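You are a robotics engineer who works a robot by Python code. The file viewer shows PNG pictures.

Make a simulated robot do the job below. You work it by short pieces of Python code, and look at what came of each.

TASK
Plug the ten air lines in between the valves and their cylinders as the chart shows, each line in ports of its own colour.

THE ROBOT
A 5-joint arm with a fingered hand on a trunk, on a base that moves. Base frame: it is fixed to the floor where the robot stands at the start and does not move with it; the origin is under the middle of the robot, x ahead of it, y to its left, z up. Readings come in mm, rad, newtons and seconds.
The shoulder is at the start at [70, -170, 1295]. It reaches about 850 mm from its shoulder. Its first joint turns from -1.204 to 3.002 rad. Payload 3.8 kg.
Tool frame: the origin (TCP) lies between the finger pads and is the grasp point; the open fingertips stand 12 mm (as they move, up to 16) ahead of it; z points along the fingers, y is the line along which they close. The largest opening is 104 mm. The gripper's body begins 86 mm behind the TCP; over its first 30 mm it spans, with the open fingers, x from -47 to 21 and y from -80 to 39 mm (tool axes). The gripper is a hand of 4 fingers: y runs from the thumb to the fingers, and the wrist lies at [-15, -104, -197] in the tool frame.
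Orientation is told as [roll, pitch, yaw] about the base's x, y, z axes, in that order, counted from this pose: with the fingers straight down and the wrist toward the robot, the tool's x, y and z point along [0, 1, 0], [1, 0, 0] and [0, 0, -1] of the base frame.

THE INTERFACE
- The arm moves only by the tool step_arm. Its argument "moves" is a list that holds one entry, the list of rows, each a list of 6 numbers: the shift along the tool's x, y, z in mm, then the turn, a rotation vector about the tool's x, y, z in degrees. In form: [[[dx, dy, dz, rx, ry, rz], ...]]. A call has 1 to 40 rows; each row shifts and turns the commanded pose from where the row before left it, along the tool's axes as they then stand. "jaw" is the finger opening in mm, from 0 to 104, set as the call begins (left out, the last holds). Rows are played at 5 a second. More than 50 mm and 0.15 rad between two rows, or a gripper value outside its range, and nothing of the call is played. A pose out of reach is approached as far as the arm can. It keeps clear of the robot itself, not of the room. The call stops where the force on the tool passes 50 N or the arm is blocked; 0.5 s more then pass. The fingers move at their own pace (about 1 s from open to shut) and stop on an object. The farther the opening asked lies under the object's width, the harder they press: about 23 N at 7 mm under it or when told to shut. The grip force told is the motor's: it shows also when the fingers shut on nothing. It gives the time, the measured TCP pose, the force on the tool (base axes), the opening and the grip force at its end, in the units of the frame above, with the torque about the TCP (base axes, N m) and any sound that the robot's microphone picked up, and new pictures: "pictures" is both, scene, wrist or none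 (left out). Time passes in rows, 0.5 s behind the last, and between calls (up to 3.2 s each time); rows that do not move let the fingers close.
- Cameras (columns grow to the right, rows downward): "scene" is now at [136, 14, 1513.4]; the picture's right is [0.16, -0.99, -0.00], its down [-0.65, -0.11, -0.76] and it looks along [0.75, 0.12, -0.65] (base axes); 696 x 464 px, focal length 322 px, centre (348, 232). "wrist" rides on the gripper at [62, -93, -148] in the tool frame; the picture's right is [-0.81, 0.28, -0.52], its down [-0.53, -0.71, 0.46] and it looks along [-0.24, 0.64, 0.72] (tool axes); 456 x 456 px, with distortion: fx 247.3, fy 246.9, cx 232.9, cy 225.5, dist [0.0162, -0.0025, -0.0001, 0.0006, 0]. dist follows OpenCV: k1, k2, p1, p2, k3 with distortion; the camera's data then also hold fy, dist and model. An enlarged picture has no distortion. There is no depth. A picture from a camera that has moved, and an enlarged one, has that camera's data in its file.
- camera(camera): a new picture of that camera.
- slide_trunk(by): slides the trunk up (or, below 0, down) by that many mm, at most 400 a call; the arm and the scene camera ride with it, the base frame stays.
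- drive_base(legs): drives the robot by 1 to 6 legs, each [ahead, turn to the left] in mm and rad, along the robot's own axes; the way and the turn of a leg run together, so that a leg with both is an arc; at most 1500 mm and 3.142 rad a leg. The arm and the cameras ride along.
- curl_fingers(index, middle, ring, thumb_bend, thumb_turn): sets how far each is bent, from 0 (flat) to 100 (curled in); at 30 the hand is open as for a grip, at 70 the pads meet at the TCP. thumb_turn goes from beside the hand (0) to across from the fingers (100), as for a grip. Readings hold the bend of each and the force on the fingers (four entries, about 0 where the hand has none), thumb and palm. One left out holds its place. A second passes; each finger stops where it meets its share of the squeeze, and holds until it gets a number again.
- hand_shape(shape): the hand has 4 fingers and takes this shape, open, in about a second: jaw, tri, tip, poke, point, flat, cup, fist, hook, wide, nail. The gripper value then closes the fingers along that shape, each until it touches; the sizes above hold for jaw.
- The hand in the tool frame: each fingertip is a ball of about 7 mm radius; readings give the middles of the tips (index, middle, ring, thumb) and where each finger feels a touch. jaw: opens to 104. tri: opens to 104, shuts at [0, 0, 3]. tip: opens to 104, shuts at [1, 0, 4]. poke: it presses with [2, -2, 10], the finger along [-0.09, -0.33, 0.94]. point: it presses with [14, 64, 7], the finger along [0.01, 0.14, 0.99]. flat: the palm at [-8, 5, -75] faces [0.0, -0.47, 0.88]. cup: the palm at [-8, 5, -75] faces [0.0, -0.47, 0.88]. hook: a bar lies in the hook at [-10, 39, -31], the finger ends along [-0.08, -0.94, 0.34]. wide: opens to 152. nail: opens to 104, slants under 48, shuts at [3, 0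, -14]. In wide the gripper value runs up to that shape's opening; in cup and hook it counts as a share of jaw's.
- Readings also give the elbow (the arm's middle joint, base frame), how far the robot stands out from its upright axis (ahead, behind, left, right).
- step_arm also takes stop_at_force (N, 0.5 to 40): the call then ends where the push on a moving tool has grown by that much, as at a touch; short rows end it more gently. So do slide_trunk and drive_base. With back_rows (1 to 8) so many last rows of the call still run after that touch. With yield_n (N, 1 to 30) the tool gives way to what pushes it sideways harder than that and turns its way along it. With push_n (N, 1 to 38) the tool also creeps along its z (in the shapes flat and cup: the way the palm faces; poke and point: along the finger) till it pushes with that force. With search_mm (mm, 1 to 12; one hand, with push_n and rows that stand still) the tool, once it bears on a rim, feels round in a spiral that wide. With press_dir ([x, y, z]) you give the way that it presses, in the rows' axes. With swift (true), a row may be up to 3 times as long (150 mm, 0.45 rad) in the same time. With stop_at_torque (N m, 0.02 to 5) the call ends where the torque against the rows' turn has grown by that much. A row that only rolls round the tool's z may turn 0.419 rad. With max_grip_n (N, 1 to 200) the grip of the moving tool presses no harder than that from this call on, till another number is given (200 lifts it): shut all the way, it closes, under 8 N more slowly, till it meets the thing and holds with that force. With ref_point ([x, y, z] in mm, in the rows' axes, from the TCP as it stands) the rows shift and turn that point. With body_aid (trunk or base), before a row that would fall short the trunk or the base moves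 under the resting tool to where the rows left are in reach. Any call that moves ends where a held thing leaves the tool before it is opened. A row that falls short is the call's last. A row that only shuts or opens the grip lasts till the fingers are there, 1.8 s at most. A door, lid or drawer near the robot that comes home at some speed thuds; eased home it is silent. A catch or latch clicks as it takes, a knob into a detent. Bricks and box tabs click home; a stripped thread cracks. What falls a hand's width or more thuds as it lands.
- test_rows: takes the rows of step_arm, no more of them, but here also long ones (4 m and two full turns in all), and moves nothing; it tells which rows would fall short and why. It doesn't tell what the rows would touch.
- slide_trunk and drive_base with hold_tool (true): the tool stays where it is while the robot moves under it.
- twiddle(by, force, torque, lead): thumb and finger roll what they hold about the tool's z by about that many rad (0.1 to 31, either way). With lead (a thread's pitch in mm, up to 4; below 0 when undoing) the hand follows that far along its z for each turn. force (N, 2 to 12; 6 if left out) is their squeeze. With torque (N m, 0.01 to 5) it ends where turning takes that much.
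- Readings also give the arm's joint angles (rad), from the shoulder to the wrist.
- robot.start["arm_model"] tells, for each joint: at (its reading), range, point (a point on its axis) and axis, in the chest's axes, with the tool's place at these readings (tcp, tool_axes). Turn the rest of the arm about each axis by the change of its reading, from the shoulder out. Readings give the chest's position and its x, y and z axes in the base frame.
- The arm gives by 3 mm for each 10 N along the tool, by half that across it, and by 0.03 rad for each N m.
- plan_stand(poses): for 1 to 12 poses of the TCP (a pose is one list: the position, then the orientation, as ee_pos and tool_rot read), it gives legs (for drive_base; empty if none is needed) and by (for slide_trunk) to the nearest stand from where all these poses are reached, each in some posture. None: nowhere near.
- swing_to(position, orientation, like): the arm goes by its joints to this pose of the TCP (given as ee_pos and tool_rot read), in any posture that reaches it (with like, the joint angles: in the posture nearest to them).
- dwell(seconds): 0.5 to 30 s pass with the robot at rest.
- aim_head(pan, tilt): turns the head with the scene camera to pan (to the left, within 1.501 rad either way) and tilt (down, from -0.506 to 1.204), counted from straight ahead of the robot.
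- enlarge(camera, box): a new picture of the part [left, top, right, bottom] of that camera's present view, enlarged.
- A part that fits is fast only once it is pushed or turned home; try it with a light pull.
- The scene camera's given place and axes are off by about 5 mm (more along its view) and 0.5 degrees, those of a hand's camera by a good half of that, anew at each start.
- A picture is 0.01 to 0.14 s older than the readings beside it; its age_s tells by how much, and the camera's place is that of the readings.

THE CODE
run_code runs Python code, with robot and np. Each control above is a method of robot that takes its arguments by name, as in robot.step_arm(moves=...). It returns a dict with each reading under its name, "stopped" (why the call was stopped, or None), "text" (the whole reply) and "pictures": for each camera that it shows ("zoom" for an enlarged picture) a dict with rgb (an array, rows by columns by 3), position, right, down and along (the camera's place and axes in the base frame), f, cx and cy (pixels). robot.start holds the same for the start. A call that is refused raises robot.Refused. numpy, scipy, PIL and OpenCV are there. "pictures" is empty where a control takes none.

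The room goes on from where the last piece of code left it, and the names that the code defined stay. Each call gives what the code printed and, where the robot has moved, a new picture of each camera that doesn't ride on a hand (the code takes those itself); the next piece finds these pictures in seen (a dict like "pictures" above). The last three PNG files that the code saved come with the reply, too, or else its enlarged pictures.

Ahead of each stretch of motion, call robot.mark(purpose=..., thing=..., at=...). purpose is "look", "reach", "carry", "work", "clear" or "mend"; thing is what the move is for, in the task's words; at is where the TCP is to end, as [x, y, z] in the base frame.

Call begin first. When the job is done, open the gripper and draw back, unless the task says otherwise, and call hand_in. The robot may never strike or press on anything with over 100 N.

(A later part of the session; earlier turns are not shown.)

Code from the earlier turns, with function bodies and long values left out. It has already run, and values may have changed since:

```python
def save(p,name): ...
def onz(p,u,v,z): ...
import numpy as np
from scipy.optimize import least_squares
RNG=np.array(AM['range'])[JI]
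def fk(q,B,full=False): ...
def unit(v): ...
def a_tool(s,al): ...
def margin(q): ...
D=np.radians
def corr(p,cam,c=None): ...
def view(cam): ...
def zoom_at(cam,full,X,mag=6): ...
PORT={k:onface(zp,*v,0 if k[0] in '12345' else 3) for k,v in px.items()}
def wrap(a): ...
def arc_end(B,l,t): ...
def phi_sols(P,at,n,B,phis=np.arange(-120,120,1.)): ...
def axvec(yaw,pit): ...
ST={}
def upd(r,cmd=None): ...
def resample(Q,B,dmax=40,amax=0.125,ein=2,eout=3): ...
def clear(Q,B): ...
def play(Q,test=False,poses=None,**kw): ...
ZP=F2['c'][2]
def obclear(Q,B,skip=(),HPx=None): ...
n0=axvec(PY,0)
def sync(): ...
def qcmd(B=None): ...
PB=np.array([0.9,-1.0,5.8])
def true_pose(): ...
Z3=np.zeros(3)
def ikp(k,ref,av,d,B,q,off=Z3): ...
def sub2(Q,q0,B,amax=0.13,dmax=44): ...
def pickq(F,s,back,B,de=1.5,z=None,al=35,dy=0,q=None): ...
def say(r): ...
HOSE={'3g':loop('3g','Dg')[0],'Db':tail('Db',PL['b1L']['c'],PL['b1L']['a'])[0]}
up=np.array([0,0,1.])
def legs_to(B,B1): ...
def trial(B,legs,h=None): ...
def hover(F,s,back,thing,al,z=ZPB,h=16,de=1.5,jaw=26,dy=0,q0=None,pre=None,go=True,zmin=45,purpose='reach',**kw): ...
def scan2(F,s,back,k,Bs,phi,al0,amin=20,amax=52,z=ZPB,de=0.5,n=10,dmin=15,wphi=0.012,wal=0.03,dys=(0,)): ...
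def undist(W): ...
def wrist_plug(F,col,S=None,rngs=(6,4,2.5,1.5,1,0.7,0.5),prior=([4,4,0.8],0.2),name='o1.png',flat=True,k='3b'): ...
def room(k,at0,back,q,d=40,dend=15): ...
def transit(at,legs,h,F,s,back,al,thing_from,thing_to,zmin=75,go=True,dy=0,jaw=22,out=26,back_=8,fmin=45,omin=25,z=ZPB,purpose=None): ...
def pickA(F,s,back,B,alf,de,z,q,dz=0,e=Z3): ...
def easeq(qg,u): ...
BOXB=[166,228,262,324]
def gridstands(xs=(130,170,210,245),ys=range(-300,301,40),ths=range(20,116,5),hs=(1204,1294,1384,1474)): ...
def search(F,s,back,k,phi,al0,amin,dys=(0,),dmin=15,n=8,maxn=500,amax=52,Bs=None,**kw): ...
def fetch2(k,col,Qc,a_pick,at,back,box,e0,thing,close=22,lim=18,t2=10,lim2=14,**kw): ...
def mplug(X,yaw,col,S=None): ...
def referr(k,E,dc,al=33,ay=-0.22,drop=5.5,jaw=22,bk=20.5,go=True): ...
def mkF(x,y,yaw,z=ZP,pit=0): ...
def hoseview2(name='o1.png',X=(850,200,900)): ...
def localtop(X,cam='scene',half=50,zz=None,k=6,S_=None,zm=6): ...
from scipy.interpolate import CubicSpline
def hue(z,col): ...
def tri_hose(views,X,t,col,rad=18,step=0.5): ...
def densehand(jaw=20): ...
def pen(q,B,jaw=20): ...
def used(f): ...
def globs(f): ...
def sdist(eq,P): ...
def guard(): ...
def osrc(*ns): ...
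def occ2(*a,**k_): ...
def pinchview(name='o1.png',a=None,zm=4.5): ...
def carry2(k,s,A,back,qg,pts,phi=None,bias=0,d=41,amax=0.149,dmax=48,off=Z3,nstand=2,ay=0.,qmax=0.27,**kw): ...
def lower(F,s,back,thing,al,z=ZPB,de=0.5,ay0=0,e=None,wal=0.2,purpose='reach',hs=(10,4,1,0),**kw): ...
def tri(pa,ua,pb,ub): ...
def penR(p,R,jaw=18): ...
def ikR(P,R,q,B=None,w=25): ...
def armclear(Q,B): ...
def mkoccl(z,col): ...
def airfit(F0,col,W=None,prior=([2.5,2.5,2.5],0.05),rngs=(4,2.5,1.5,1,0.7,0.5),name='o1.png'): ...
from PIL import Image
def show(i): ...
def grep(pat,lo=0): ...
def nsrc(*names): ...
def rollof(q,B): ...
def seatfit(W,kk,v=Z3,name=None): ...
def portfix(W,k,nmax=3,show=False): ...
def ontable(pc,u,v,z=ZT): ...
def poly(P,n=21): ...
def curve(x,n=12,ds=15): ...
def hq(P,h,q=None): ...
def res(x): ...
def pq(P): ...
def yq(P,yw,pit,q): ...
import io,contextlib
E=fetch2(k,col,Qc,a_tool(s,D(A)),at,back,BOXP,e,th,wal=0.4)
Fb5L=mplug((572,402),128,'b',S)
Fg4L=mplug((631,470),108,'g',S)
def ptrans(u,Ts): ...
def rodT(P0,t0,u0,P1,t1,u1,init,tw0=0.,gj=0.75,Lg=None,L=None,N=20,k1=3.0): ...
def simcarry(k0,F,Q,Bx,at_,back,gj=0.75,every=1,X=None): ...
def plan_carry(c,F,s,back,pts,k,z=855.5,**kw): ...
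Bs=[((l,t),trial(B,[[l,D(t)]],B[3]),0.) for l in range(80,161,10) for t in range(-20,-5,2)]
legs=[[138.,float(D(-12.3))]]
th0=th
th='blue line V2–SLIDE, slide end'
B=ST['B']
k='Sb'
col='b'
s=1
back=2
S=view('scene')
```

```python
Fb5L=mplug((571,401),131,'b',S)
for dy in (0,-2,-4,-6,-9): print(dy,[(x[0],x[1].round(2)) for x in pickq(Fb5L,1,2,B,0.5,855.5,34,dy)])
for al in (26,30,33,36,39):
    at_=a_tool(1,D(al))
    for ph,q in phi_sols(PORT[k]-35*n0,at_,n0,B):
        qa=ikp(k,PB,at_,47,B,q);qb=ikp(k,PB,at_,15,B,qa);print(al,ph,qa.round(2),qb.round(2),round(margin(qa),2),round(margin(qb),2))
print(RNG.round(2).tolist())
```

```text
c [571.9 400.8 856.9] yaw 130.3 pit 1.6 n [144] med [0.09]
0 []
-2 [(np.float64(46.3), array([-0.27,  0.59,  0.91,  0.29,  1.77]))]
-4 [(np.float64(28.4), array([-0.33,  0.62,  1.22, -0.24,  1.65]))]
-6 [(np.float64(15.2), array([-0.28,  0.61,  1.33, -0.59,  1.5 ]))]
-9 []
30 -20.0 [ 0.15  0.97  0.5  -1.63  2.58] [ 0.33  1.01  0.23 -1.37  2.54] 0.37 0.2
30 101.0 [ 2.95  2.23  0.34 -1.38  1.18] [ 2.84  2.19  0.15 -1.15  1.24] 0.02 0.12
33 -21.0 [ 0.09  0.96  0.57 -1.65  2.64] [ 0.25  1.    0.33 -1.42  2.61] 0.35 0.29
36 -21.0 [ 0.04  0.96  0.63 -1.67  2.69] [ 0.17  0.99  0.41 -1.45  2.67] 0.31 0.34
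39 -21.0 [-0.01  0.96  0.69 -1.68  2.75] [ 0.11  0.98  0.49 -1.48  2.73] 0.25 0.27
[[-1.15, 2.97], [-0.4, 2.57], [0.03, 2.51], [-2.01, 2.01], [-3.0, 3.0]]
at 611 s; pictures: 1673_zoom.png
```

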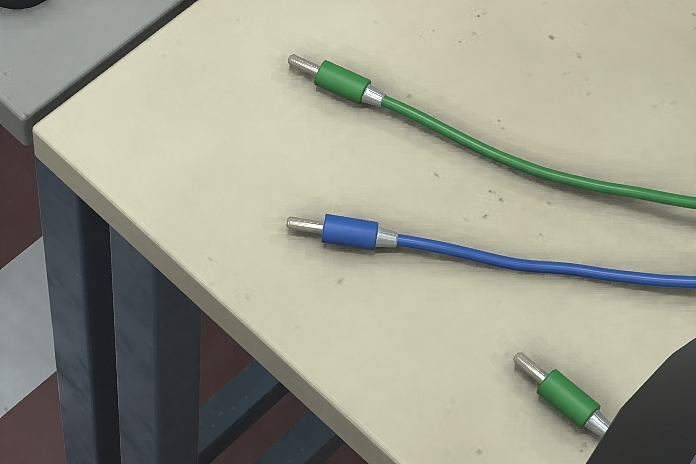

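```python
nsrc('referr','falign','fpress','fpull')
Q=hover(Fb5L,s,back,th,34,z=855.5,de=0.5,jaw=23,zmin=45,dy=-3.3)
F=wrist_plug(Fb5L,'b',k='Ag');e=F['e']
B=ST['B'];print([(alf,)+tuple(np.round(pickA(F,1,2,B,alf,0.5,855.5,qcmd(),e=e)[1:3],1).tolist()) for alf in (31,34,37)])
```

```text
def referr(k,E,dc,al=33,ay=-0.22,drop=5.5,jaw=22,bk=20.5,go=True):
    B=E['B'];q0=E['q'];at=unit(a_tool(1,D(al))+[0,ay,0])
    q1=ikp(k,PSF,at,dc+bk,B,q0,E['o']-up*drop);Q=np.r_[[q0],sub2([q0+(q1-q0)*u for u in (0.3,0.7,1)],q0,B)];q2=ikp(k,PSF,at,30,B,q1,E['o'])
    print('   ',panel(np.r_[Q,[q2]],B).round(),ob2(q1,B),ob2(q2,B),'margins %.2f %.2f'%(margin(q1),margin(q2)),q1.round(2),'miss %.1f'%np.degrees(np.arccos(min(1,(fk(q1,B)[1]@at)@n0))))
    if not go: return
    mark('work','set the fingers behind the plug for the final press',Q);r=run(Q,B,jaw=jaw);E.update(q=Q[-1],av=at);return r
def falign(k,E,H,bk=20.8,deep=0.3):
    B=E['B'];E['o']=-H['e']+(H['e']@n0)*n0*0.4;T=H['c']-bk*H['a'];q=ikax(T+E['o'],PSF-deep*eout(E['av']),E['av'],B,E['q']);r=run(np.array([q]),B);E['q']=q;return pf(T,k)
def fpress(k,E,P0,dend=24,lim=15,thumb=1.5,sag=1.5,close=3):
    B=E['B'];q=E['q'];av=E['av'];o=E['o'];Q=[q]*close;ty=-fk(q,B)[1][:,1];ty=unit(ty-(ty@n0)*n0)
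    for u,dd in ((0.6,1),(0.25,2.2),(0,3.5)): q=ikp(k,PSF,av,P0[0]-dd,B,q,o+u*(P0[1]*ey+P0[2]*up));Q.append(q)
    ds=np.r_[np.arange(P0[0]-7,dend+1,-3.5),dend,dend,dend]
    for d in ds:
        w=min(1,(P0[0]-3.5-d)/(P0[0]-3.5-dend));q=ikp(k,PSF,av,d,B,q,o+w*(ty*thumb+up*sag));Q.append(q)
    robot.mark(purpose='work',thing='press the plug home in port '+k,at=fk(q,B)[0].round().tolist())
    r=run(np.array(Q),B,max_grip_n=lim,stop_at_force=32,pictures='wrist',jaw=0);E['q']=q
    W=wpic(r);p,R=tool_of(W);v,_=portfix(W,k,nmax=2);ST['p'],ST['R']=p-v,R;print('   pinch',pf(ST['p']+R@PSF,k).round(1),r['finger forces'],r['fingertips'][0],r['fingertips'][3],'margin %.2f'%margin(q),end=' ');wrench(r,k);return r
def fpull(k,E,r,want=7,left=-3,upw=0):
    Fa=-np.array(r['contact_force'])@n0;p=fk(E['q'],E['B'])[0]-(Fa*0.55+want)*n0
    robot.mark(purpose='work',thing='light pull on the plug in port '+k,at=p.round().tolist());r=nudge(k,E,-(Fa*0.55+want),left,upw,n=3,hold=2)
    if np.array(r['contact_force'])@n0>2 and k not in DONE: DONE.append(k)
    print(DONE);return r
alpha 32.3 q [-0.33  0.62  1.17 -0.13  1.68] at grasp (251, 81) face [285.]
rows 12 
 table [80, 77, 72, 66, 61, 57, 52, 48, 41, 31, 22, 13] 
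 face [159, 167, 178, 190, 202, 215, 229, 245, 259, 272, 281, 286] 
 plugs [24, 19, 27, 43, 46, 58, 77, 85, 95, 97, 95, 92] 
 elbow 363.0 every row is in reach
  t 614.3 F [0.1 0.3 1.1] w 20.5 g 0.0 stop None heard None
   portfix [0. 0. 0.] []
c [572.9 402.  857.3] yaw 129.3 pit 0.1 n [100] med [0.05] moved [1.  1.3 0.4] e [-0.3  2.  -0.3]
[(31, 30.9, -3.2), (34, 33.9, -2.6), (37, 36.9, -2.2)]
at 614 s; pictures: scene, w.png, o1.png
```

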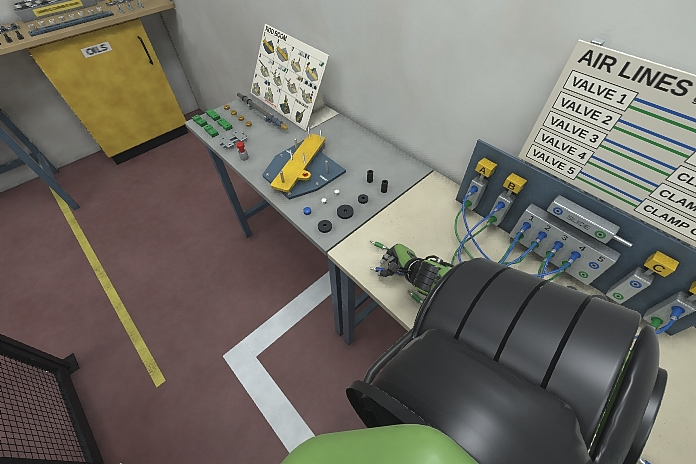

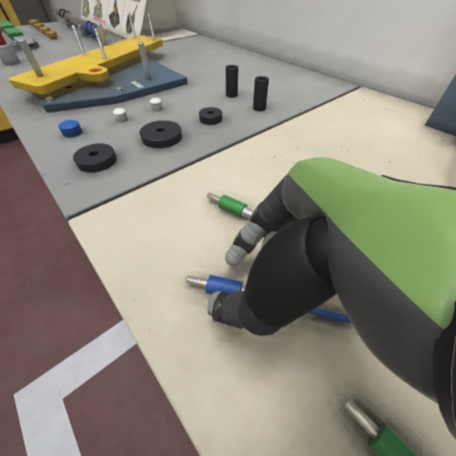

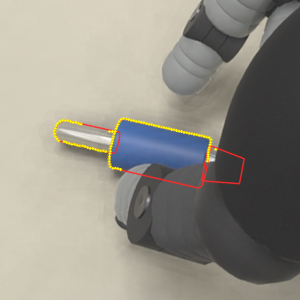

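```python
qg,A=lower(F,s,back,th,34,z=855.4,e=e,de=0.5,ay0=-2.6,wal=1,jaw=19)
hb2=HOSE.pop('2b')
Qc,at=carry2(k,s,A,back,qg,[(615,392,900),(705,325,965),(825,215,1032)],phi=-20,bias=-4,ay=-0.05,off=-e,u0=0,u1=1,nstand=2)
room(k,at,back,Qc[-1]);HOSE['2b']=hb2
Xs=simcarry('2b',F,Qc[1:],B,at,back,0.75);HOSE.pop('2b')
E_=dict(B=B,q=ikp(k,PB,at,22,B,Qc[-1]),o=-e);referr(k,E_,22,go=False);referr(k,E_,22,al=36,ay=-0.22,go=False)
```

```text
t 615.4 F [ 0.3 -1.2  5.4] w 21.1 g 0.1 stop None heard None
tip centres above table [8.7 9.8] F [ 0.3 -1.2  5.4] [1.2, 0.0, 0.1, 0.0, 4.9, 0.1]
alpha 33.9 flat 34 ay -2.6 tips (along, side) [(-4.5, -16.9), (-3.9, 16.9)] touch [[-5.1, 17.4, 11.0], None, None, [-4.5, -18.3, 11.0]] [1.2, 16.7, 4.2] [1.1, -17.1, 2.9]
phi -25.0 q [ 0.23  0.98  0.4  -1.58  2.6 ] of [-25.0]
rows 19 
 table [8, 25, 40, 54, 68, 82, 96, 108, 120, 131, 141, 150, 158, 165, 170, 175, 180, 183, 185] 
 panel [286, 278, 260, 245, 231, 216, 205, 190, 178, 167, 157, 144, 132, 114, 95, 78, 59, 43, 34] 
 hand [96, 98, 93, 89, 82, 78, 74, 61, 58, 63, 67, 71, 77, 84, 82, 78, 77, 79, 79] 
 plug [158, 149, 130, 113, 99, 91, 82, 70, 64, 58, 58, 62, 69, 80, 83, 80, 83, 81, 81] 
 pinch [[573, 398, 866], [611, 393, 898], [655, 371, 926], [692, 339, 955], [727, 303, 981], [763, 268, 1004], [801, 235, 1023], [840, 204, 1036], [882, 174, 1045], [907, 157, 1049]] max dq [0.16 0.06 0.26 0.17 0.13] would fall short: row 17, 18, 19 (row 17: the arm can't take that pose from this posture; short by 26.0 mm and 0.14 rad; another posture of the arm reaches the last pose; with body_aid the robot looks for a place from which the rows are in reach)
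(0,0) m 0.36/0.09 miss 0.0 panel 6 ob (79, 95) | (10,0) m 0.21/0.23 miss 0.0 panel 6 ob (77, 94) | (-10,0) m 0.01/0.01 miss 0.5 panel 6 ob (78, 94) | (0,6) m 0.40/0.26 miss 0.0 panel 7 ob (77, 93) | (0,-6) m 0.21/0.01 miss 0.0 panel 5 ob (80, 96)
    pivot [-2, 0, 2, 5, 6, 7, 7, 7, 7, 7, 7, 6, 6, 5, 5, 4, 3, 2, 2, 1]
    roll  [0, 0, 0, 0, 0, 0, 0, 1, 1, 2, 2, 3, 3, 4, 4, 4, 5, 5, 5, 5]
    yaw   [0, -1, 0, 1, 2, 2, 3, 3, 3, 3, 4, 4, 4, 4, 5, 5, 5, 5, 5, 5]
    twist [4, 5, 8, 9, 5, -3, -14, -27, -42, -57, -73, -88, -104, -120, -134, -147, -157, -164, -168, -170]
    [13. 18. 25. 30. 18.] (73, 82) (77, 91) margins 0.18 0.07 [ 0.38  0.98  0.21 -1.48  2.76] miss 0.0
    [13. 18. 25. 30. 18.] (73, 82) (77, 91) margins 0.19 0.18 [ 0.31  0.96  0.3  -1.52  2.82] miss 0.0
at 615 s; pictures: scene
```

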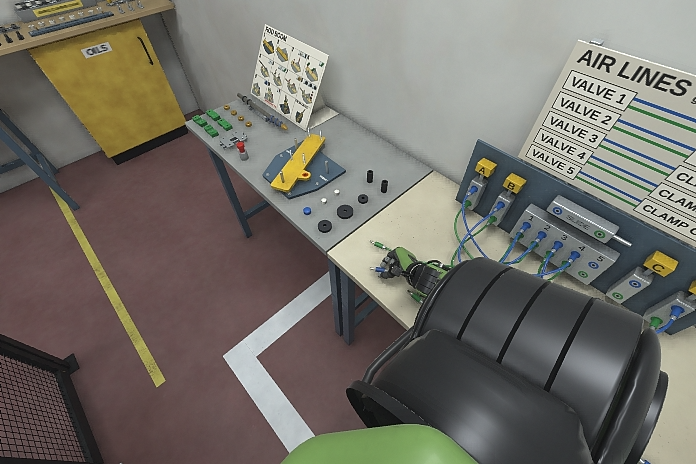

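```python
nsrc('play','run')
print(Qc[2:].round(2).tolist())
def testB(Q): return play(Q,test=True).strip()[:110]
for kw in (dict(u0=0,u1=0.85),dict(u0=0,u1=0.75)):
  for bias in (-4,-1):
    with contextlib.redirect_stdout(io.StringIO()): Q2,at2=carry2(k,s,A,back,qg,[(615,392,900),(705,325,965),(825,215,1032)],phi=-20,bias=bias,ay=-0.03,off=-e,nstand=2,**kw)
    print(kw,bias,len(Q2),Q2[-5:].round(2).tolist(),testB(Q2))
```

```text
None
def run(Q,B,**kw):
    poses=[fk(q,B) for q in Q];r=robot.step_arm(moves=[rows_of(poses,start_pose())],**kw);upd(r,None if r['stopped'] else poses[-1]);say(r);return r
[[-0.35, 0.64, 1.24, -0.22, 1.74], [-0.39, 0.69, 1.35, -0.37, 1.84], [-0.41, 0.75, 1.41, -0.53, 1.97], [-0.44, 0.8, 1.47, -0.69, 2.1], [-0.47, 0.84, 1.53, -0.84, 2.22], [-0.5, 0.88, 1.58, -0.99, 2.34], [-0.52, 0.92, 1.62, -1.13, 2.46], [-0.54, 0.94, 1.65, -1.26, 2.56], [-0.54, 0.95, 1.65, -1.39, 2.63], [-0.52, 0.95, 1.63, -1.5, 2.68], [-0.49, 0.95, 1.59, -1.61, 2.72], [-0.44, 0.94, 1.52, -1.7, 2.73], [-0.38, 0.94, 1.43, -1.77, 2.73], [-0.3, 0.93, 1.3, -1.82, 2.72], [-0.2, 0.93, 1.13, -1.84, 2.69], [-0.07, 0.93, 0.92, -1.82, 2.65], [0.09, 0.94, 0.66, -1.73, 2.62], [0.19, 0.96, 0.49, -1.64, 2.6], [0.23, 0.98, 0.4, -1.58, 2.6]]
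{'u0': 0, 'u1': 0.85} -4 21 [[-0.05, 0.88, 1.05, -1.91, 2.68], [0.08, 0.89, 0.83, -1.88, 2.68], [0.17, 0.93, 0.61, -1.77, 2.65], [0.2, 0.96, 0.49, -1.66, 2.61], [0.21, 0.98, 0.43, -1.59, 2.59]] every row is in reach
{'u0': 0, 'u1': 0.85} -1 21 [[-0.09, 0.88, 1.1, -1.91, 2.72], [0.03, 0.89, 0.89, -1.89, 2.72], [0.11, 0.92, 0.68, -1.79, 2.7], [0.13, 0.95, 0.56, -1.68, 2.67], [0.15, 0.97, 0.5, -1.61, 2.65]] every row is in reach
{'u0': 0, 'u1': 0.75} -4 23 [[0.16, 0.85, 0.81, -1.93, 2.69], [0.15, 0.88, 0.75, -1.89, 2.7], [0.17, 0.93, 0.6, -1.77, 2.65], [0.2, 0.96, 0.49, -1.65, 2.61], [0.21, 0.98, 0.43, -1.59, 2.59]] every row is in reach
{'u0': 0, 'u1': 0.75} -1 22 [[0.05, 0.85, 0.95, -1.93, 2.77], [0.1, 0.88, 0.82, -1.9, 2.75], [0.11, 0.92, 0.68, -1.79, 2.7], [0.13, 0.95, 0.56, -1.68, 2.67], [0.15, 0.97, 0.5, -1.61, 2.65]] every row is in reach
at 615 s; pictures: scene
```

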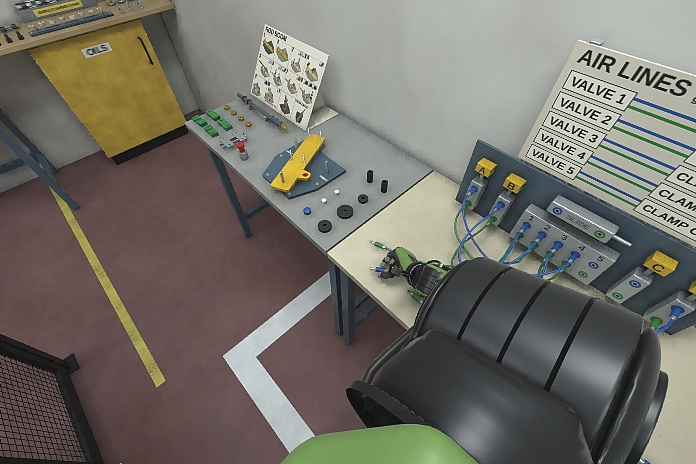

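```python
def quietc(f,*a,**kw):
    with contextlib.redirect_stdout(io.StringIO()): return f(*a,**kw)
for u1 in (0.95,0.9):
  for bias,ay in ((-3,-0.03),(-2,-0.03)):
    Q2,at2=quietc(carry2,k,s,A,back,qg,[(615,392,900),(705,325,965),(825,215,1032)],phi=-20,bias=bias,ay=ay,off=-e,nstand=2,u0=0,u1=u1)
    o_=[]
    for da,dy in ((0,0),(-4,0),(4,0),(0,-3),(0,3)):
        av=unit(a_tool(1,D(A+bias+da))+[0,ay+D(dy),0]);q=Q2[-1];Qi=[]
        for d in (37,32,27,23,20): q=ikp(k,PB,av,d,B,q,-e+2.5*up);Qi.append(q)
        o_.append((da,dy,round(margin(q),2),testB(np.r_[Q2,sub2(Qi,Q2[-1],B)])[:22]))
    print(u1,bias,len(Q2),testB(Q2)[:30],o_)
```

```text
0.95 -3 21 every row is in reach [(0, 0, np.float64(0.26), 'every row is in reach'), (-4, 0, np.float64(0.11), 'every row is in reach'), (4, 0, np.float64(0.34), 'every row is in reach'), (0, -3, np.float64(0.17), 'every row is in reach'), (0, 3, np.float64(0.33), 'every row is in reach')]
0.95 -2 21 every row is in reach [(0, 0, np.float64(0.29), 'every row is in reach'), (-4, 0, np.float64(0.15), 'every row is in reach'), (4, 0, np.float64(0.32), 'every row is in reach'), (0, -3, np.float64(0.21), 'every row is in reach'), (0, 3, np.float64(0.36), 'every row is in reach')]
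0.9 -3 21 every row is in reach [(0, 0, np.float64(0.26), 'every row is in reach'), (-4, 0, np.float64(0.11), 'every row is in reach'), (4, 0, np.float64(0.34), 'every row is in reach'), (0, -3, np.float64(0.17), 'every row is in reach'), (0, 3, np.float64(0.33), 'every row is in reach')]
0.9 -2 21 every row is in reach [(0, 0, np.float64(0.29), 'every row is in reach'), (-4, 0, np.float64(0.15), 'every row is in reach'), (4, 0, np.float64(0.32), 'every row is in reach'), (0, -3, np.float64(0.21), 'every row is in reach'), (0, 3, np.float64(0.36), 'every row is in reach')]
at 615 s; pictures: scene
```

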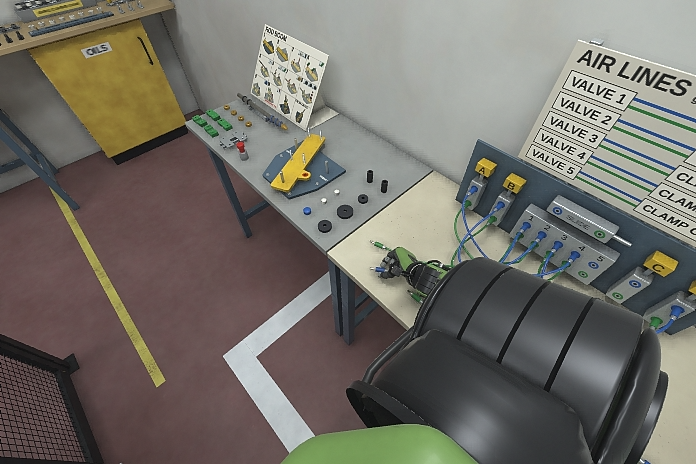

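```python
F2=wrist_plug(F,'b',k='Ag',rngs=(3,2,1.5,1,0.7,0.5));sd=np.cross([0,0,1],F2['a']);print(((ST['p']+ST['R']@PB-F2['c'])@np.c_[F2['a'],sd,up]).round(1))
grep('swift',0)
```

```text
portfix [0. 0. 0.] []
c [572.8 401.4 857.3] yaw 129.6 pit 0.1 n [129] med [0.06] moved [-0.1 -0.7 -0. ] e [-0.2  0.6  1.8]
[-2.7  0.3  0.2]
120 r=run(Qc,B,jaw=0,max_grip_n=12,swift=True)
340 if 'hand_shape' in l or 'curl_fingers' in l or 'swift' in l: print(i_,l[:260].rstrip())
at 615 s; pictures: w.png, o1.png
```

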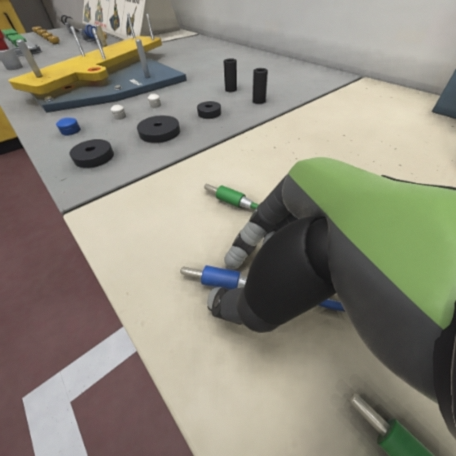

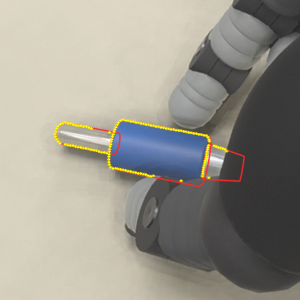

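```python
back=2.5;e=np.array([-0.3,1.5,-0.2])
Qc,at=quietc(carry2,k,s,A,back,qg,[(615,392,900),(705,325,965),(825,215,1032)],phi=-20,bias=-3,ay=-0.03,off=-e,nstand=2,u0=0,u1=0.95)
Qc[:2]=easeq(qg,-0.3);print(len(Qc),testB(Qc));assert testB(Qc).startswith('every')
E=fetch2(k,col,Qc,a_tool(s,D(A)),at,back,BOXB,e,th,kap=0.15)
save(view('wrist'),'w.png')
```

```text
21 every row is in reach
  t 618.4 F [-0.4  0.6  0.2] w 0.0 g 11.0 stop stopped in row 13: the held thing left the tool; the commanded pose is now the measured one heard thud
at 619 s; pictures: scene, w.png
```

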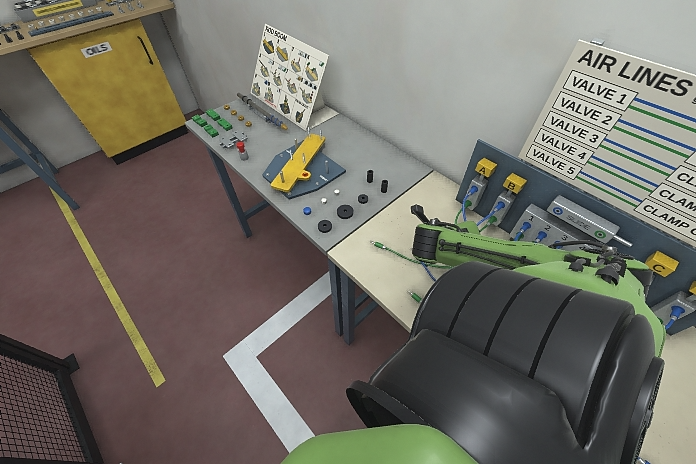

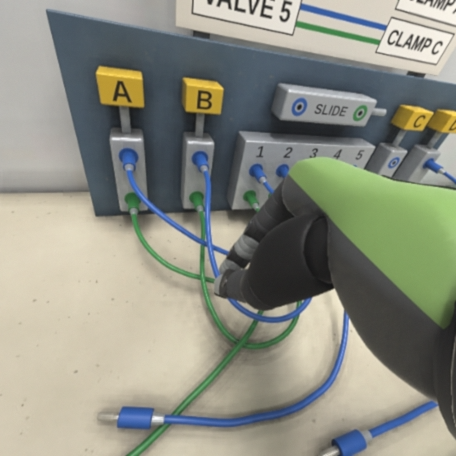

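```python
upd(ST['r']);sync();B=ST['B'];W=true_pose();U=undist(W);pU=corr(U,'wrist');save(U,'o2.png')
pw=corr(W,'wrist');X0=onz(pU,205,627,ZP);X1=onz(pU,155,626,ZP);print(X0.round(),X1.round(),qcmd().round(2),(ST['p']+ST['R']@PB).round())
Image.fromarray(localtop((690,270),cam='wrist',half=130,k=3,zz=ZP-2,zm=1.0)).save('o1.png')
```

```text
sync: meas-cmd [-0.2 -0.1  0.5] [ 2. -0. -0.]
[689. 367. 857.] [694. 393. 857.] [-0.5   0.92  1.63 -1.46  2.62] [731. 301. 981.]
at 619 s; pictures: scene, o2.png, o1.png
```

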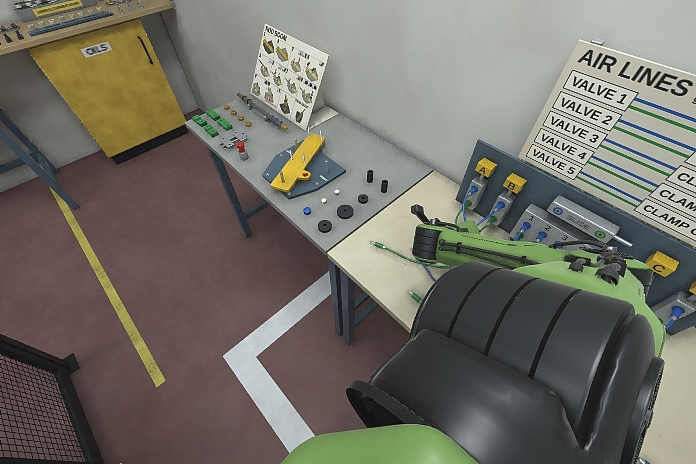

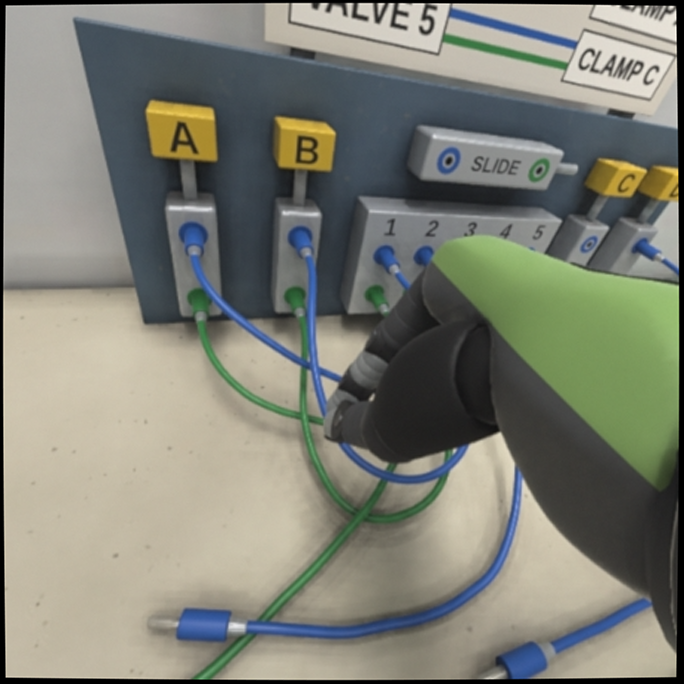

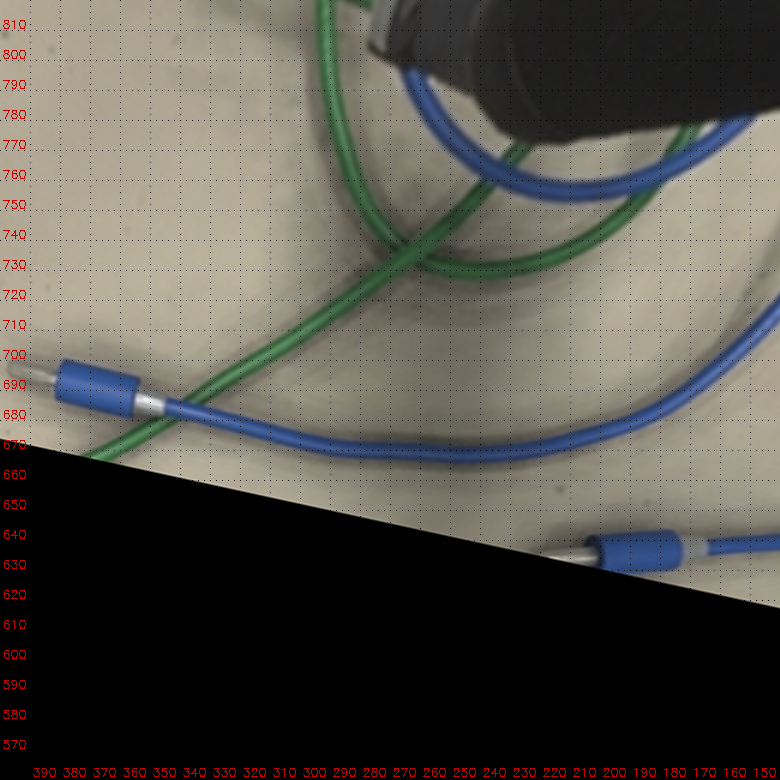

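```python
Fb5L=wrist_plug(mkF(690,367,77),'b',k='Sb',flat=False,prior=([4,4,1.5],0.1))
HOSE['2b']=poly([(914,154,954),(870,150,942),(810,140,912),(750,142,875),(700,175,856),(672,240,853.5),(672,295,855),(685,344,859)])
print(np.linalg.norm(np.diff(HOSE['2b'],axis=0),axis=1).sum())
HOSE['2g']=poly([(914,154,907),(872,152,897),(822,178,893),(770,228,880),(722,278,866),(684,339,854),(650,400,853.5),(638,446,857)])
hoseview2(X=(760,250,890),name='o2.png')
Bs=gridstands(xs=(130,150,170,190,210,230),ys=range(-140,181,30),ths=range(25,101,5),hs=(1384,1434,1473))
ob_=search(Fb5L,1,2,'Sb',(30,21),34,31,amax=39,Bs=Bs,dys=(0,-3),n=14,maxn=600,z=855.5)
```

```text
portfix [-0.3  0.  -0.2] [('Sb', [-0.1, -0.1, -0.4]), ('Sg', [-0.2, -0.2, -0.1])]
c [690.1 367.1 857.6] yaw 76.1 pit -0.0 n [150] med [0.04] moved [0.1 0.1 0.3] e [ 0.1  2.2 -1.1]
426.2331561098356
candidates 59 1
at 619 s; pictures: w.png, o1.png, o2.png
```

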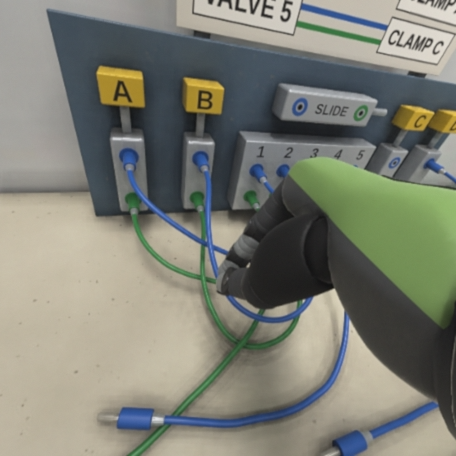

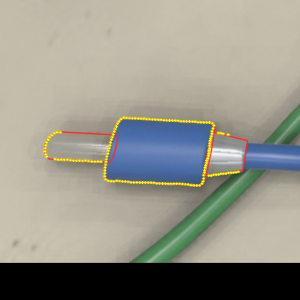

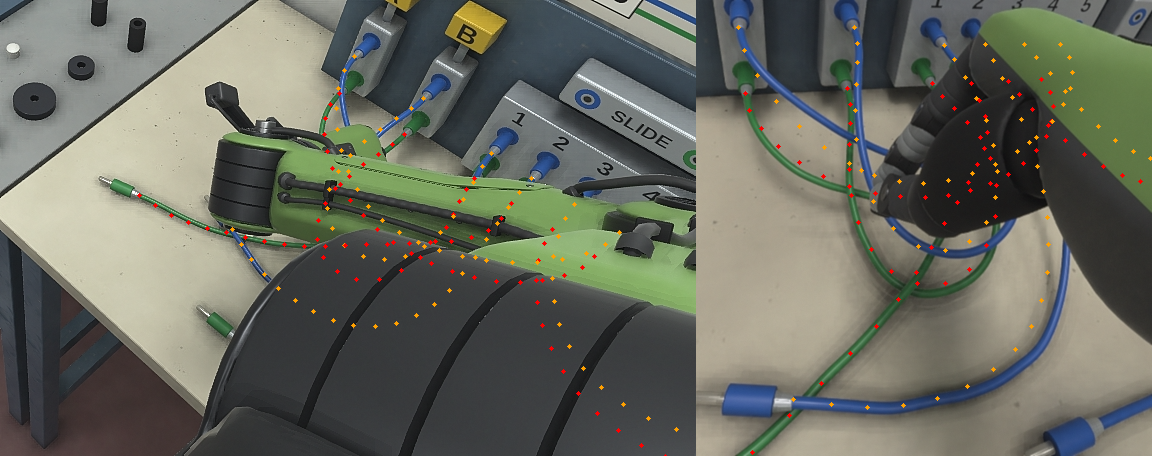

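```python
HOSE['2b']=poly([(914,154,954),(870,148,942),(810,130,912),(745,133,875),(692,175,856),(668,240,853.5),(671,295,855),(685,344,859)])
Bs=gridstands(xs=(90,130,170,210,243),ys=range(-300,421,40),ths=range(0,111,5),hs=(1264,1324,1384,1434,1473))
for dys in ((0,),(5,),(10,)):
    print(dys);ob_=search(Fb5L,1,2,'Sb',(25,36),34,30,amax=40,Bs=Bs,dys=dys,n=7,maxn=400,z=855.5);globals()['obb%d'%dys[0]]=ob_
```

```text
(0,)
candidates 1068 2
0 1.07 2 [170. 300.] 25 1473 al 33.3 dy 0 [-0.1  0.1  1.3 -0.4  0.9] (175, 29) phi 25.0 [ 0.5  0.4  1.2 -1.3  2.1] m 0.60 se 0.20 panel 9 (75, 92)
1 1.08 2 [130. 300.] 35 1473 al 35.3 dy 0 [-0.1  0.2  1.3 -0.4  1.2] (175, 27) phi 19.0 [ 0.5  0.6  1.  -1.2  2.2] m 0.66 se 0.22 panel 9 (76, 93)
2 1.09 2 [130. 300.] 30 1473 al 32.3 dy 0 [ 0.   0.2  1.2 -0.4  1. ] (175, 30) phi 22.0 [ 0.6  0.5  0.9 -1.2  2.1] m 0.66 se 0.25 panel 9 (75, 92)
3 1.10 2 [130. 260.] 30 1473 al 37.3 dy 0 [ 0.   0.1  1.2 -0.3  1. ] (176, 25) phi 28.0 [ 0.6  0.5  1.  -1.2  2.2] m 0.71 se 0.23 panel 9 (74, 91)
4 1.11 2 [170. 300.] 30 1473 al 36.0 dy 0 [-0.1  0.1  1.3 -0.4  1.1] (176, 26) phi 22.0 [ 0.4  0.5  1.2 -1.3  2.2] m 0.60 se 0.18 panel 9 (75, 92)
5 1.13 2 [130. 260.] 30 1434 al 36.9 dy 0 [-0.   0.1  1.4 -0.5  1. ] (176, 25) phi 25.0 [ 0.6  0.5  1.1 -1.3  2.2] m 0.58 se 0.21 panel 9 (74, 91)
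6 1.14 2 [130. 260.] 30 1384 al 36.1 dy 0 [-0.   0.1  1.6 -0.7  1. ] (176, 26) phi 25.0 [ 0.7  0.5  1.2 -1.5  2.1] m 0.43 se 0.20 panel 9 (75, 92)
(5,)
candidates 1260 2
0 1.07 2 [130. 220.] 35 1473 al 35.2 dy 5 [ 0.1  0.1  1.1 -0.4  1. ] (173, 24) phi 25.0 [ 0.6  0.5  1.  -1.3  2.2] m 0.64 se 0.22 panel 9 (74, 91)
1 1.13 2 [130. 220.] 35 1434 al 34.7 dy 5 [ 0.   0.1  1.4 -0.5  1. ] (173, 25) phi 25.0 [ 0.6  0.5  1.1 -1.4  2.2] m 0.51 se 0.21 panel 9 (75, 92)
2 1.13 2 [170. 260.] 35 1473 al 34.6 dy 5 [-0.1  0.1  1.3 -0.4  1.1] (173, 25) phi 22.0 [ 0.4  0.6  1.3 -1.4  2.3] m 0.54 se 0.18 panel 9 (76, 93)
3 1.15 2 [130. 220.] 30 1473 al 33.8 dy 5 [ 0.1  0.   1.1 -0.4  0.9] (173, 26) phi 31.0 [ 0.7  0.4  0.9 -1.2  2.2] m 0.66 se 0.25 panel 9 (73, 90)
4 1.15 2 [130. 220.] 40 1473 al 38.1 dy 5 [ 0.   0.2  1.2 -0.3  1.2] (174, 21) phi 22.0 [ 0.5  0.6  1.1 -1.3  2.4] m 0.60 se 0.20 panel 9 (75, 92)
5 1.15 2 [210. 260.] 30 1473 al 34.8 dy 5 [-0.1  0.   1.4 -0.4  0.9] (173, 25) phi 25.0 [ 0.3  0.5  1.4 -1.5  2.3] m 0.49 se 0.16 panel 9 (75, 92)
6 1.17 2 [170. 260.] 30 1473 al 32.2 dy 5 [-0.   0.1  1.3 -0.4  0.9] (172, 28) phi 25.0 [ 0.5  0.5  1.2 -1.4  2.2] m 0.54 se 0.19 panel 9 (75, 92)
(10,)
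candidates 1484 1
0 1.14 2 [130. 180.] 40 1473 al 32.7 dy 10 [ 0.1  0.1  1.1 -0.4  1. ] (170, 26) phi 25.0 [ 0.6  0.5  1.  -1.3  2.3] m 0.57 se 0.22 panel 9 (75, 92)
1 1.15 2 [130. 180.] 45 1473 al 34.7 dy 10 [ 0.   0.2  1.2 -0.4  1.2] (171, 24) phi 19.0 [ 0.5  0.6  1.1 -1.4  2.4] m 0.55 se 0.21 panel 9 (76, 93)
2 1.19 2 [170. 180.] 40 1473 al 37.0 dy 10 [-0.   0.1  1.2 -0.3  1. ] (171, 21) phi 25.0 [ 0.4  0.5  1.3 -1.4  2.4] m 0.52 se 0.17 panel 9 (75, 91)
3 1.20 2 [170. 180.] 35 1473 al 34.8 dy 10 [ 0.   0.   1.2 -0.4  0.9] (171, 23) phi 28.0 [ 0.5  0.5  1.2 -1.4  2.3] m 0.54 se 0.18 panel 9 (74, 91)
4 1.20 2 [210. 220.] 35 1473 al 33.8 dy 10 [-0.1  0.   1.4 -0.4  0.9] (170, 25) phi 25.0 [ 0.3  0.5  1.5 -1.5  2.3] m 0.44 se 0.16 panel 9 (75, 92)
5 1.21 2 [130. 140.] 45 1473 al 39.5 dy 10 [ 0.1  0.2  1.  -0.3  1.2] (171, 17) phi 28.0 [ 0.5  0.6  1.1 -1.3  2.5] m 0.48 se 0.20 panel 9 (74, 90)
6 1.22 2 [130. 140.] 40 1473 al 37.2 dy 10 [ 0.2  0.1  1.  -0.3  1. ] (171, 20) phi 31.0 [ 0.6  0.5  1.  -1.3  2.4] m 0.58 se 0.22 panel 9 (73, 90)
at 619 s; pictures: none, as the robot has not moved
```

```python
def flypath(qa,qb,at_,pts,pmax,Bx,n=50,u0=0.0,u1=0.97,peak=0.45,yawx=0.):
    pa,Ra=fk(qa,Bx);pb,Rb=fk(qb,Bx);P=np.r_[[pa+Ra@PB],np.array(pts,float),[pb+Rb@PB]];t=np.r_[0,np.cumsum(np.linalg.norm(np.diff(P,axis=0),axis=1)**0.8)];t/=t[-1]
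    X=CubicSpline(t,P,bc_type='natural')(np.linspace(0,1,n));L=np.r_[0,np.cumsum(np.linalg.norm(np.diff(X,axis=0),axis=1))];w=np.clip((L/L[-1]-u0)/(u1-u0),0,1)
    a0,a1=Ra@at_,Rb@at_;y0,y1=np.arctan2(a0[1],a0[0]),np.arctan2(a1[1],a1[0]);p0,p1=np.arcsin(a0[2]),np.arcsin(a1[2]);g=np.log(0.5)/np.log(peak);Q=[qa]
    for x,w_ in zip(X[1:],w[1:]):
        h=np.sin(np.pi*w_**g);a_=axvec(y0+wrap(y1-y0)*w_+D(yawx)*h,p0+(p1-p0)*w_+D(pmax)*h);qp=Q[-1];ql=qa+(qb-qa)*w_
        def f(q):
            p,R=fk(q,Bx);return np.r_[(p+R@PB-x),(R@at_-a_)*60,(q-qp)*6,(q-ql)*1.0,np.clip(0.12-(q-RNG[:,0]),0,None)*400,np.clip(0.12-(RNG[:,1]-q),0,None)*400]
        Q.append(least_squares(f,qp).x)
    Q=np.array(Q);Q+=np.linspace(0,1,n)[:,None]**5*(qb-Q[-1]);return Q
def fly(k,qg,qb,at_,back,pts,pmax,Bx,off=Z3,d=41,**kw):
    qi=ikp(k,PB+back*at_,at_,d,Bx,qb,off);p,R=fk(qg,Bx)
    Qd=flypath(qg,qi,at_,[p+R@PB+[0,0,13]+unit(np.array(pts[0])-p)*4]+list(pts),pmax,Bx,**kw)
    return np.r_[[qg],sub2(resample(Qd,Bx,dmax=46,amax=0.147,ein=2,eout=2),qg,Bx,amax=0.149,dmax=49.5)]
ptsb=[(715,355,905),(775,295,985),(850,205,1038)]
c=obb0[2];_,lab,B1,A_,q,ph,qb,m,se,pc_,ob,dy=c;at_=a_tool(1,D(A_))
for pm in (0,15,25,35):
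    Q_=fly('Sb',q,qb,at_,2,ptsb,pm,B1);print('pmax',pm,'rows',len(Q_)-1,'margin',round(min(margin(x) for x in Q_),2),'roll',[rollof(x,B1) for x in Q_[-4:]],'table',clear(Q_,B1)[0].round()[:6]);Xs=simcarry('2b',Fb5L,Q_,B1,at_,2,0.75)
```

```text
pmax 0 rows 12 margin 0.56 roll [-17.2, -18.2, -19.5, -19.5] table [ -3.   6.  21.  47.  73. 100.]
    pivot [1, 2, 4, 5, 6, 6, 7, 7, 6, 6, 5, 4, 4]
    roll  [0, 0, 0, 0, 1, 1, 2, 2, 3, 4, 4, 4, 4]
    yaw   [-1, -2, -2, -2, -2, -2, -2, -1, -1, 0, 1, 2, 2]
    twist [6, 4, 0, -6, -17, -33, -52, -74, -96, -116, -132, -140, -146]
pmax 15 rows 12 margin 0.56 roll [-18.7, -18.9, -19.6, -19.5] table [ -3.   7.  26.  51.  77. 104.]
    pivot [1, 2, 3, 4, 4, 5, 5, 5, 5, 5, 4, 4, 4]
    roll  [0, 0, 0, 0, 0, 1, 1, 2, 3, 3, 4, 4, 4]
    yaw   [-1, -2, -3, -2, -2, -1, -1, 0, 0, 1, 1, 2, 2]
    twist [6, 3, -2, -7, -16, -29, -47, -69, -91, -113, -131, -140, -146]
pmax 25 rows 13 margin 0.56 roll [-19.8, -19.3, -19.6, -19.5] table [-3.  4. 20. 42. 61. 84.]
    pivot [1, 1, 2, 3, 3, 3, 4, 5, 5, 5, 5, 4, 4, 4]
    roll  [0, 0, 0, 0, 0, 1, 1, 1, 2, 3, 3, 4, 4, 4]
    yaw   [-1, -2, -2, -2, -2, -2, -1, 0, 0, 1, 1, 2, 2, 2]
    twist [6, 3, -1, -5, -10, -17, -30, -49, -71, -93, -113, -130, -140, -146]
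pmax 35 rows 15 margin 0.56 roll [-20.6, -19.7, -19.7, -19.5] table [-3.  2. 14. 32. 45. 60.]
    pivot [1, 1, 1, 1, 1, 1, 2, 3, 4, 4, 4, 4, 4, 4, 4, 4]
    roll  [0, 0, 0, 0, 0, 0, 0, 1, 1, 2, 2, 3, 3, 4, 4, 4]
    yaw   [-1, -2, -2, -2, -2, -2, -1, -1, 0, 1, 1, 2, 2, 2, 2, 2]
    twist [6, 4, 0, -3, -5, -7, -13, -23, -40, -58, -77, -96, -114, -130, -140, -146]
at 619 s; pictures: none, as the robot has not moved
```

```python
Bs=gridstands(xs=(110,130,150,170),ys=range(220,421,20),ths=range(25,76,5),hs=(1473,))
for ph0 in (0,10,22):
    print('phi',ph0);o=search(Fb5L,1,2,'Sb',(ph0,6),34,32,amax=38,Bs=Bs,dys=(0,3),n=4,maxn=400,z=855.5);globals()['oc%d'%ph0]=o
B0=np.array([130,280,D(35),1473]);Bs=gridstands(xs=(90,130,170,210,243),ys=range(-100,421,30),ths=range(20,101,5),hs=(1434,1473))
Bs=[(a,b,legs_to(B0,b)[1]/900+abs(b[3]-B0[3])/1500+0.05*(abs(b[3]-B0[3])>15)) for a,b,c in Bs]
print('green');og_=search(Fg4L,1,2,'Sg',(15,45),34,31,amax=38,Bs=Bs,dys=(0,-3,-6),n=8,maxn=500,z=855.5)
```

```text
phi 0
candidates 212 0
0 1.08 2 [130. 360.] 40 1473 al 34.3 dy 0 [-0.2  0.4  1.3 -0.3  1.4] (175, 28) phi 6.0 [ 0.3  0.8  1.  -1.2  2.2] m 0.67 se 0.21 panel 9 (79, 96)
phi 10
candidates 212 0
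0 0.99 2 [110. 320.] 40 1473 al 33.9 dy 0 [-0.1  0.4  1.2 -0.4  1.3] (175, 28) phi 13.0 [ 0.5  0.7  0.9 -1.2  2.2] m 0.69 se 0.24 panel 9 (78, 94)
1 1.03 2 [110. 300.] 45 1473 al 35.8 dy 3 [-0.2  0.4  1.2 -0.3  1.4] (174, 25) phi 10.0 [ 0.4  0.8  1.  -1.2  2.3] m 0.63 se 0.22 panel 9 (78, 95)
2 1.04 2 [130. 360.] 40 1473 al 34.3 dy 0 [-0.2  0.4  1.3 -0.3  1.4] (175, 28) phi 7.0 [ 0.3  0.8  1.  -1.2  2.2] m 0.67 se 0.21 panel 9 (79, 96)
3 1.06 2 [150. 320.] 40 1473 al 34.7 dy 3 [-0.2  0.3  1.4 -0.3  1.3] (174, 26) phi 10.0 [ 0.3  0.7  1.2 -1.3  2.3] m 0.58 se 0.19 panel 9 (78, 95)
phi 22
candidates 212 0
0 1.00 2 [110. 280.] 35 1473 al 35.3 dy 0 [ 0.   0.2  1.2 -0.4  1.2] (175, 27) phi 22.0 [ 0.6  0.6  0.9 -1.2  2.2] m 0.71 se 0.26 panel 9 (75, 92)
1 1.01 2 [150. 300.] 30 1473 al 34.1 dy 0 [-0.1  0.1  1.3 -0.4  1. ] (175, 28) phi 22.0 [ 0.5  0.5  1.1 -1.3  2.1] m 0.63 se 0.21 panel 9 (75, 92)
2 1.02 2 [130. 260.] 35 1473 al 34.1 dy 3 [ 0.   0.2  1.2 -0.4  1.1] (174, 27) phi 22.0 [ 0.5  0.6  1.  -1.3  2.2] m 0.63 se 0.22 panel 9 (75, 92)
3 1.03 2 [110. 260.] 40 1473 al 34.4 dy 3 [-0.   0.3  1.2 -0.4  1.2] (174, 26) phi 19.0 [ 0.5  0.6  0.9 -1.2  2.2] m 0.66 se 0.24 panel 9 (76, 93)
green
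candidates 851 3
0 1.40 3 [130.  20.] 60 1473 al 33.0 dy -6 [ 0.5  0.1  0.6 -0.2  1. ] (213, 123) phi 9.0 [ 0.4  0.8  1.  -1.5  2.5] m 0.43 se 0.20 panel 9 (81, 94)
1 1.43 3 [130.  20.] 65 1473 al 33.1 dy -6 [ 0.4  0.2  0.7 -0.2  1.1] (213, 122) phi 3.0 [ 0.3  0.9  1.  -1.5  2.5] m 0.40 se 0.20 panel 9 (80, 93)
2 1.43 3 [130.  50.] 50 1473 al 31.0 dy -6 [ 0.5 -0.   0.5 -0.2  0.8] (214, 125) phi 15.0 [ 0.5  0.7  1.  -1.4  2.3] m 0.49 se 0.22 panel 9 (79, 93)
3 1.44 3 [170. -10.] 60 1473 al 35.2 dy -3 [ 0.5  0.   0.5 -0.1  0.9] (210, 119) phi 12.0 [ 0.3  0.8  1.2 -1.6  2.6] m 0.34 se 0.17 panel 9 (80, 94)
4 1.45 3 [130. -10.] 55 1434 al 31.0 dy -3 [ 0.6  0.   0.6 -0.3  0.8] (211, 125) phi 15.0 [ 0.5  0.7  1.  -1.5  2.4] m 0.35 se 0.20 panel 9 (79, 93)
5 1.45 2 [170.  20.] 55 1473 al 33.0 dy -3 [ 0.4 -0.   0.7 -0.2  0.8] (211, 122) phi 12.0 [ 0.3  0.7  1.2 -1.6  2.5] m 0.36 se 0.17 panel 9 (80, 94)
6 1.47 3 [130. -10.] 60 1434 al 34.9 dy -6 [ 0.5  0.1  0.7 -0.3  1. ] (213, 120) phi 12.0 [ 0.4  0.8  1.1 -1.5  2.5] m 0.34 se 0.19 panel 9 (80, 94)
7 1.47 3 [170. -40.] 55 1434 al 33.2 dy 0 [ 0.6 -0.1  0.5 -0.3  0.8] (208, 121) phi 18.0 [ 0.4  0.7  1.3 -1.6  2.5] m 0.27 se 0.17 panel 9 (78, 92)
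at 619 s; pictures: none, as the robot has not moved
```

```python
B=ST['B'];B1=oc10[0][2];legs,c_=legs_to(B,B1);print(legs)
nsrc('transit2','goq','clear')
transit(None,legs,B[3],Fb5L,1,2,34,th,th,jaw=22,z=855.5,go=False,zmin=100,omin=35,purpose='mend')
for l,t in [(0,0)]: 
    x=B.copy()
    for l,t in legs:
        for u in (0.5,1): b_=arc_end(x,l*u,t*u);print(b_.round(2),(fk(qcmd(),b_)[0]).round(),[c.round() for c in clear([qcmd()],b_)],obclear([qcmd()],b_).min().round())
        x=b_
```

```text
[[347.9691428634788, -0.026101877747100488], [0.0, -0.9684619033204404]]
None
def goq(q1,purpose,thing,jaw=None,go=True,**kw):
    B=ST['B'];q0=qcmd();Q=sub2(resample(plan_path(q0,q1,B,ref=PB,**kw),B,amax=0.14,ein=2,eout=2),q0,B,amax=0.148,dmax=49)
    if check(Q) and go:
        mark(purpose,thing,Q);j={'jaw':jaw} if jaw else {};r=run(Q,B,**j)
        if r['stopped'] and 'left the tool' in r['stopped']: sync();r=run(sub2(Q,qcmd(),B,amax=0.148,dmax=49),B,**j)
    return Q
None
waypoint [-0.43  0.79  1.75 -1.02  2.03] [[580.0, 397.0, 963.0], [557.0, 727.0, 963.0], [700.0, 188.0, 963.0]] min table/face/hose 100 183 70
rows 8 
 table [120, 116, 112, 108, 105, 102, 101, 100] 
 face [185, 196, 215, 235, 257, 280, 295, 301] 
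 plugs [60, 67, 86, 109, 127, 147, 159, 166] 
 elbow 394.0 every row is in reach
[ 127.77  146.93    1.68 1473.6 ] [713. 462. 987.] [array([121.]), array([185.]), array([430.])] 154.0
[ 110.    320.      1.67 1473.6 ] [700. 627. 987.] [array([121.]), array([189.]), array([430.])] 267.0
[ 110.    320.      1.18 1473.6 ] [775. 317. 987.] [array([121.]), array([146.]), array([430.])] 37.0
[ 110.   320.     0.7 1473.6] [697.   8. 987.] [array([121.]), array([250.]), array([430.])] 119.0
at 619 s; pictures: scene
```

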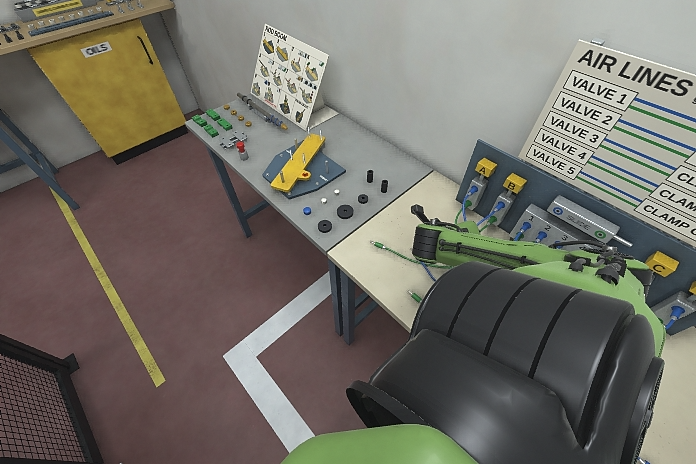

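```python
robot.mark(purpose='mend',thing='fallen blue plug of line V2–SLIDE',at=Fb5L['c'].round().tolist())
r=robot.drive_base(legs=legs);upd(r);say(r);sync();B=ST['B'];print(B[:2],np.degrees(B[2]))
S=view('scene');F1=mplug(Fb5L['c'][:2],76,'b',S)
for dy in (-1,0,1,2): print(dy,[(x[0],x[1].round(2)) for x in pickq(Fb5L,1,2,B,0.5,855.5,34,dy)])
```

```text
t 623.5 F [-0.4  0.1  0.3] w 0.0 g 22.3 stop None heard None
   sync: meas-cmd [-0.6  0.  -0.6] [ 3.  1. -1.]
[108.8 318.4] 40.11220985361854
c [691.8 366.9 856.8] yaw 78.2 pit 2.1 n [150] med [0.07]
-1 [(np.float64(38.8), array([-0.11,  0.36,  1.2 , -0.24,  1.4 ]))]
0 [(np.float64(34.1), array([-0.1 ,  0.36,  1.24, -0.35,  1.34]))]
1 [(np.float64(30.6), array([-0.09,  0.36,  1.27, -0.42,  1.28]))]
2 [(np.float64(27.8), array([-0.08,  0.35,  1.28, -0.48,  1.24]))]
at 623 s; pictures: scene, 1757_zoom.png
```

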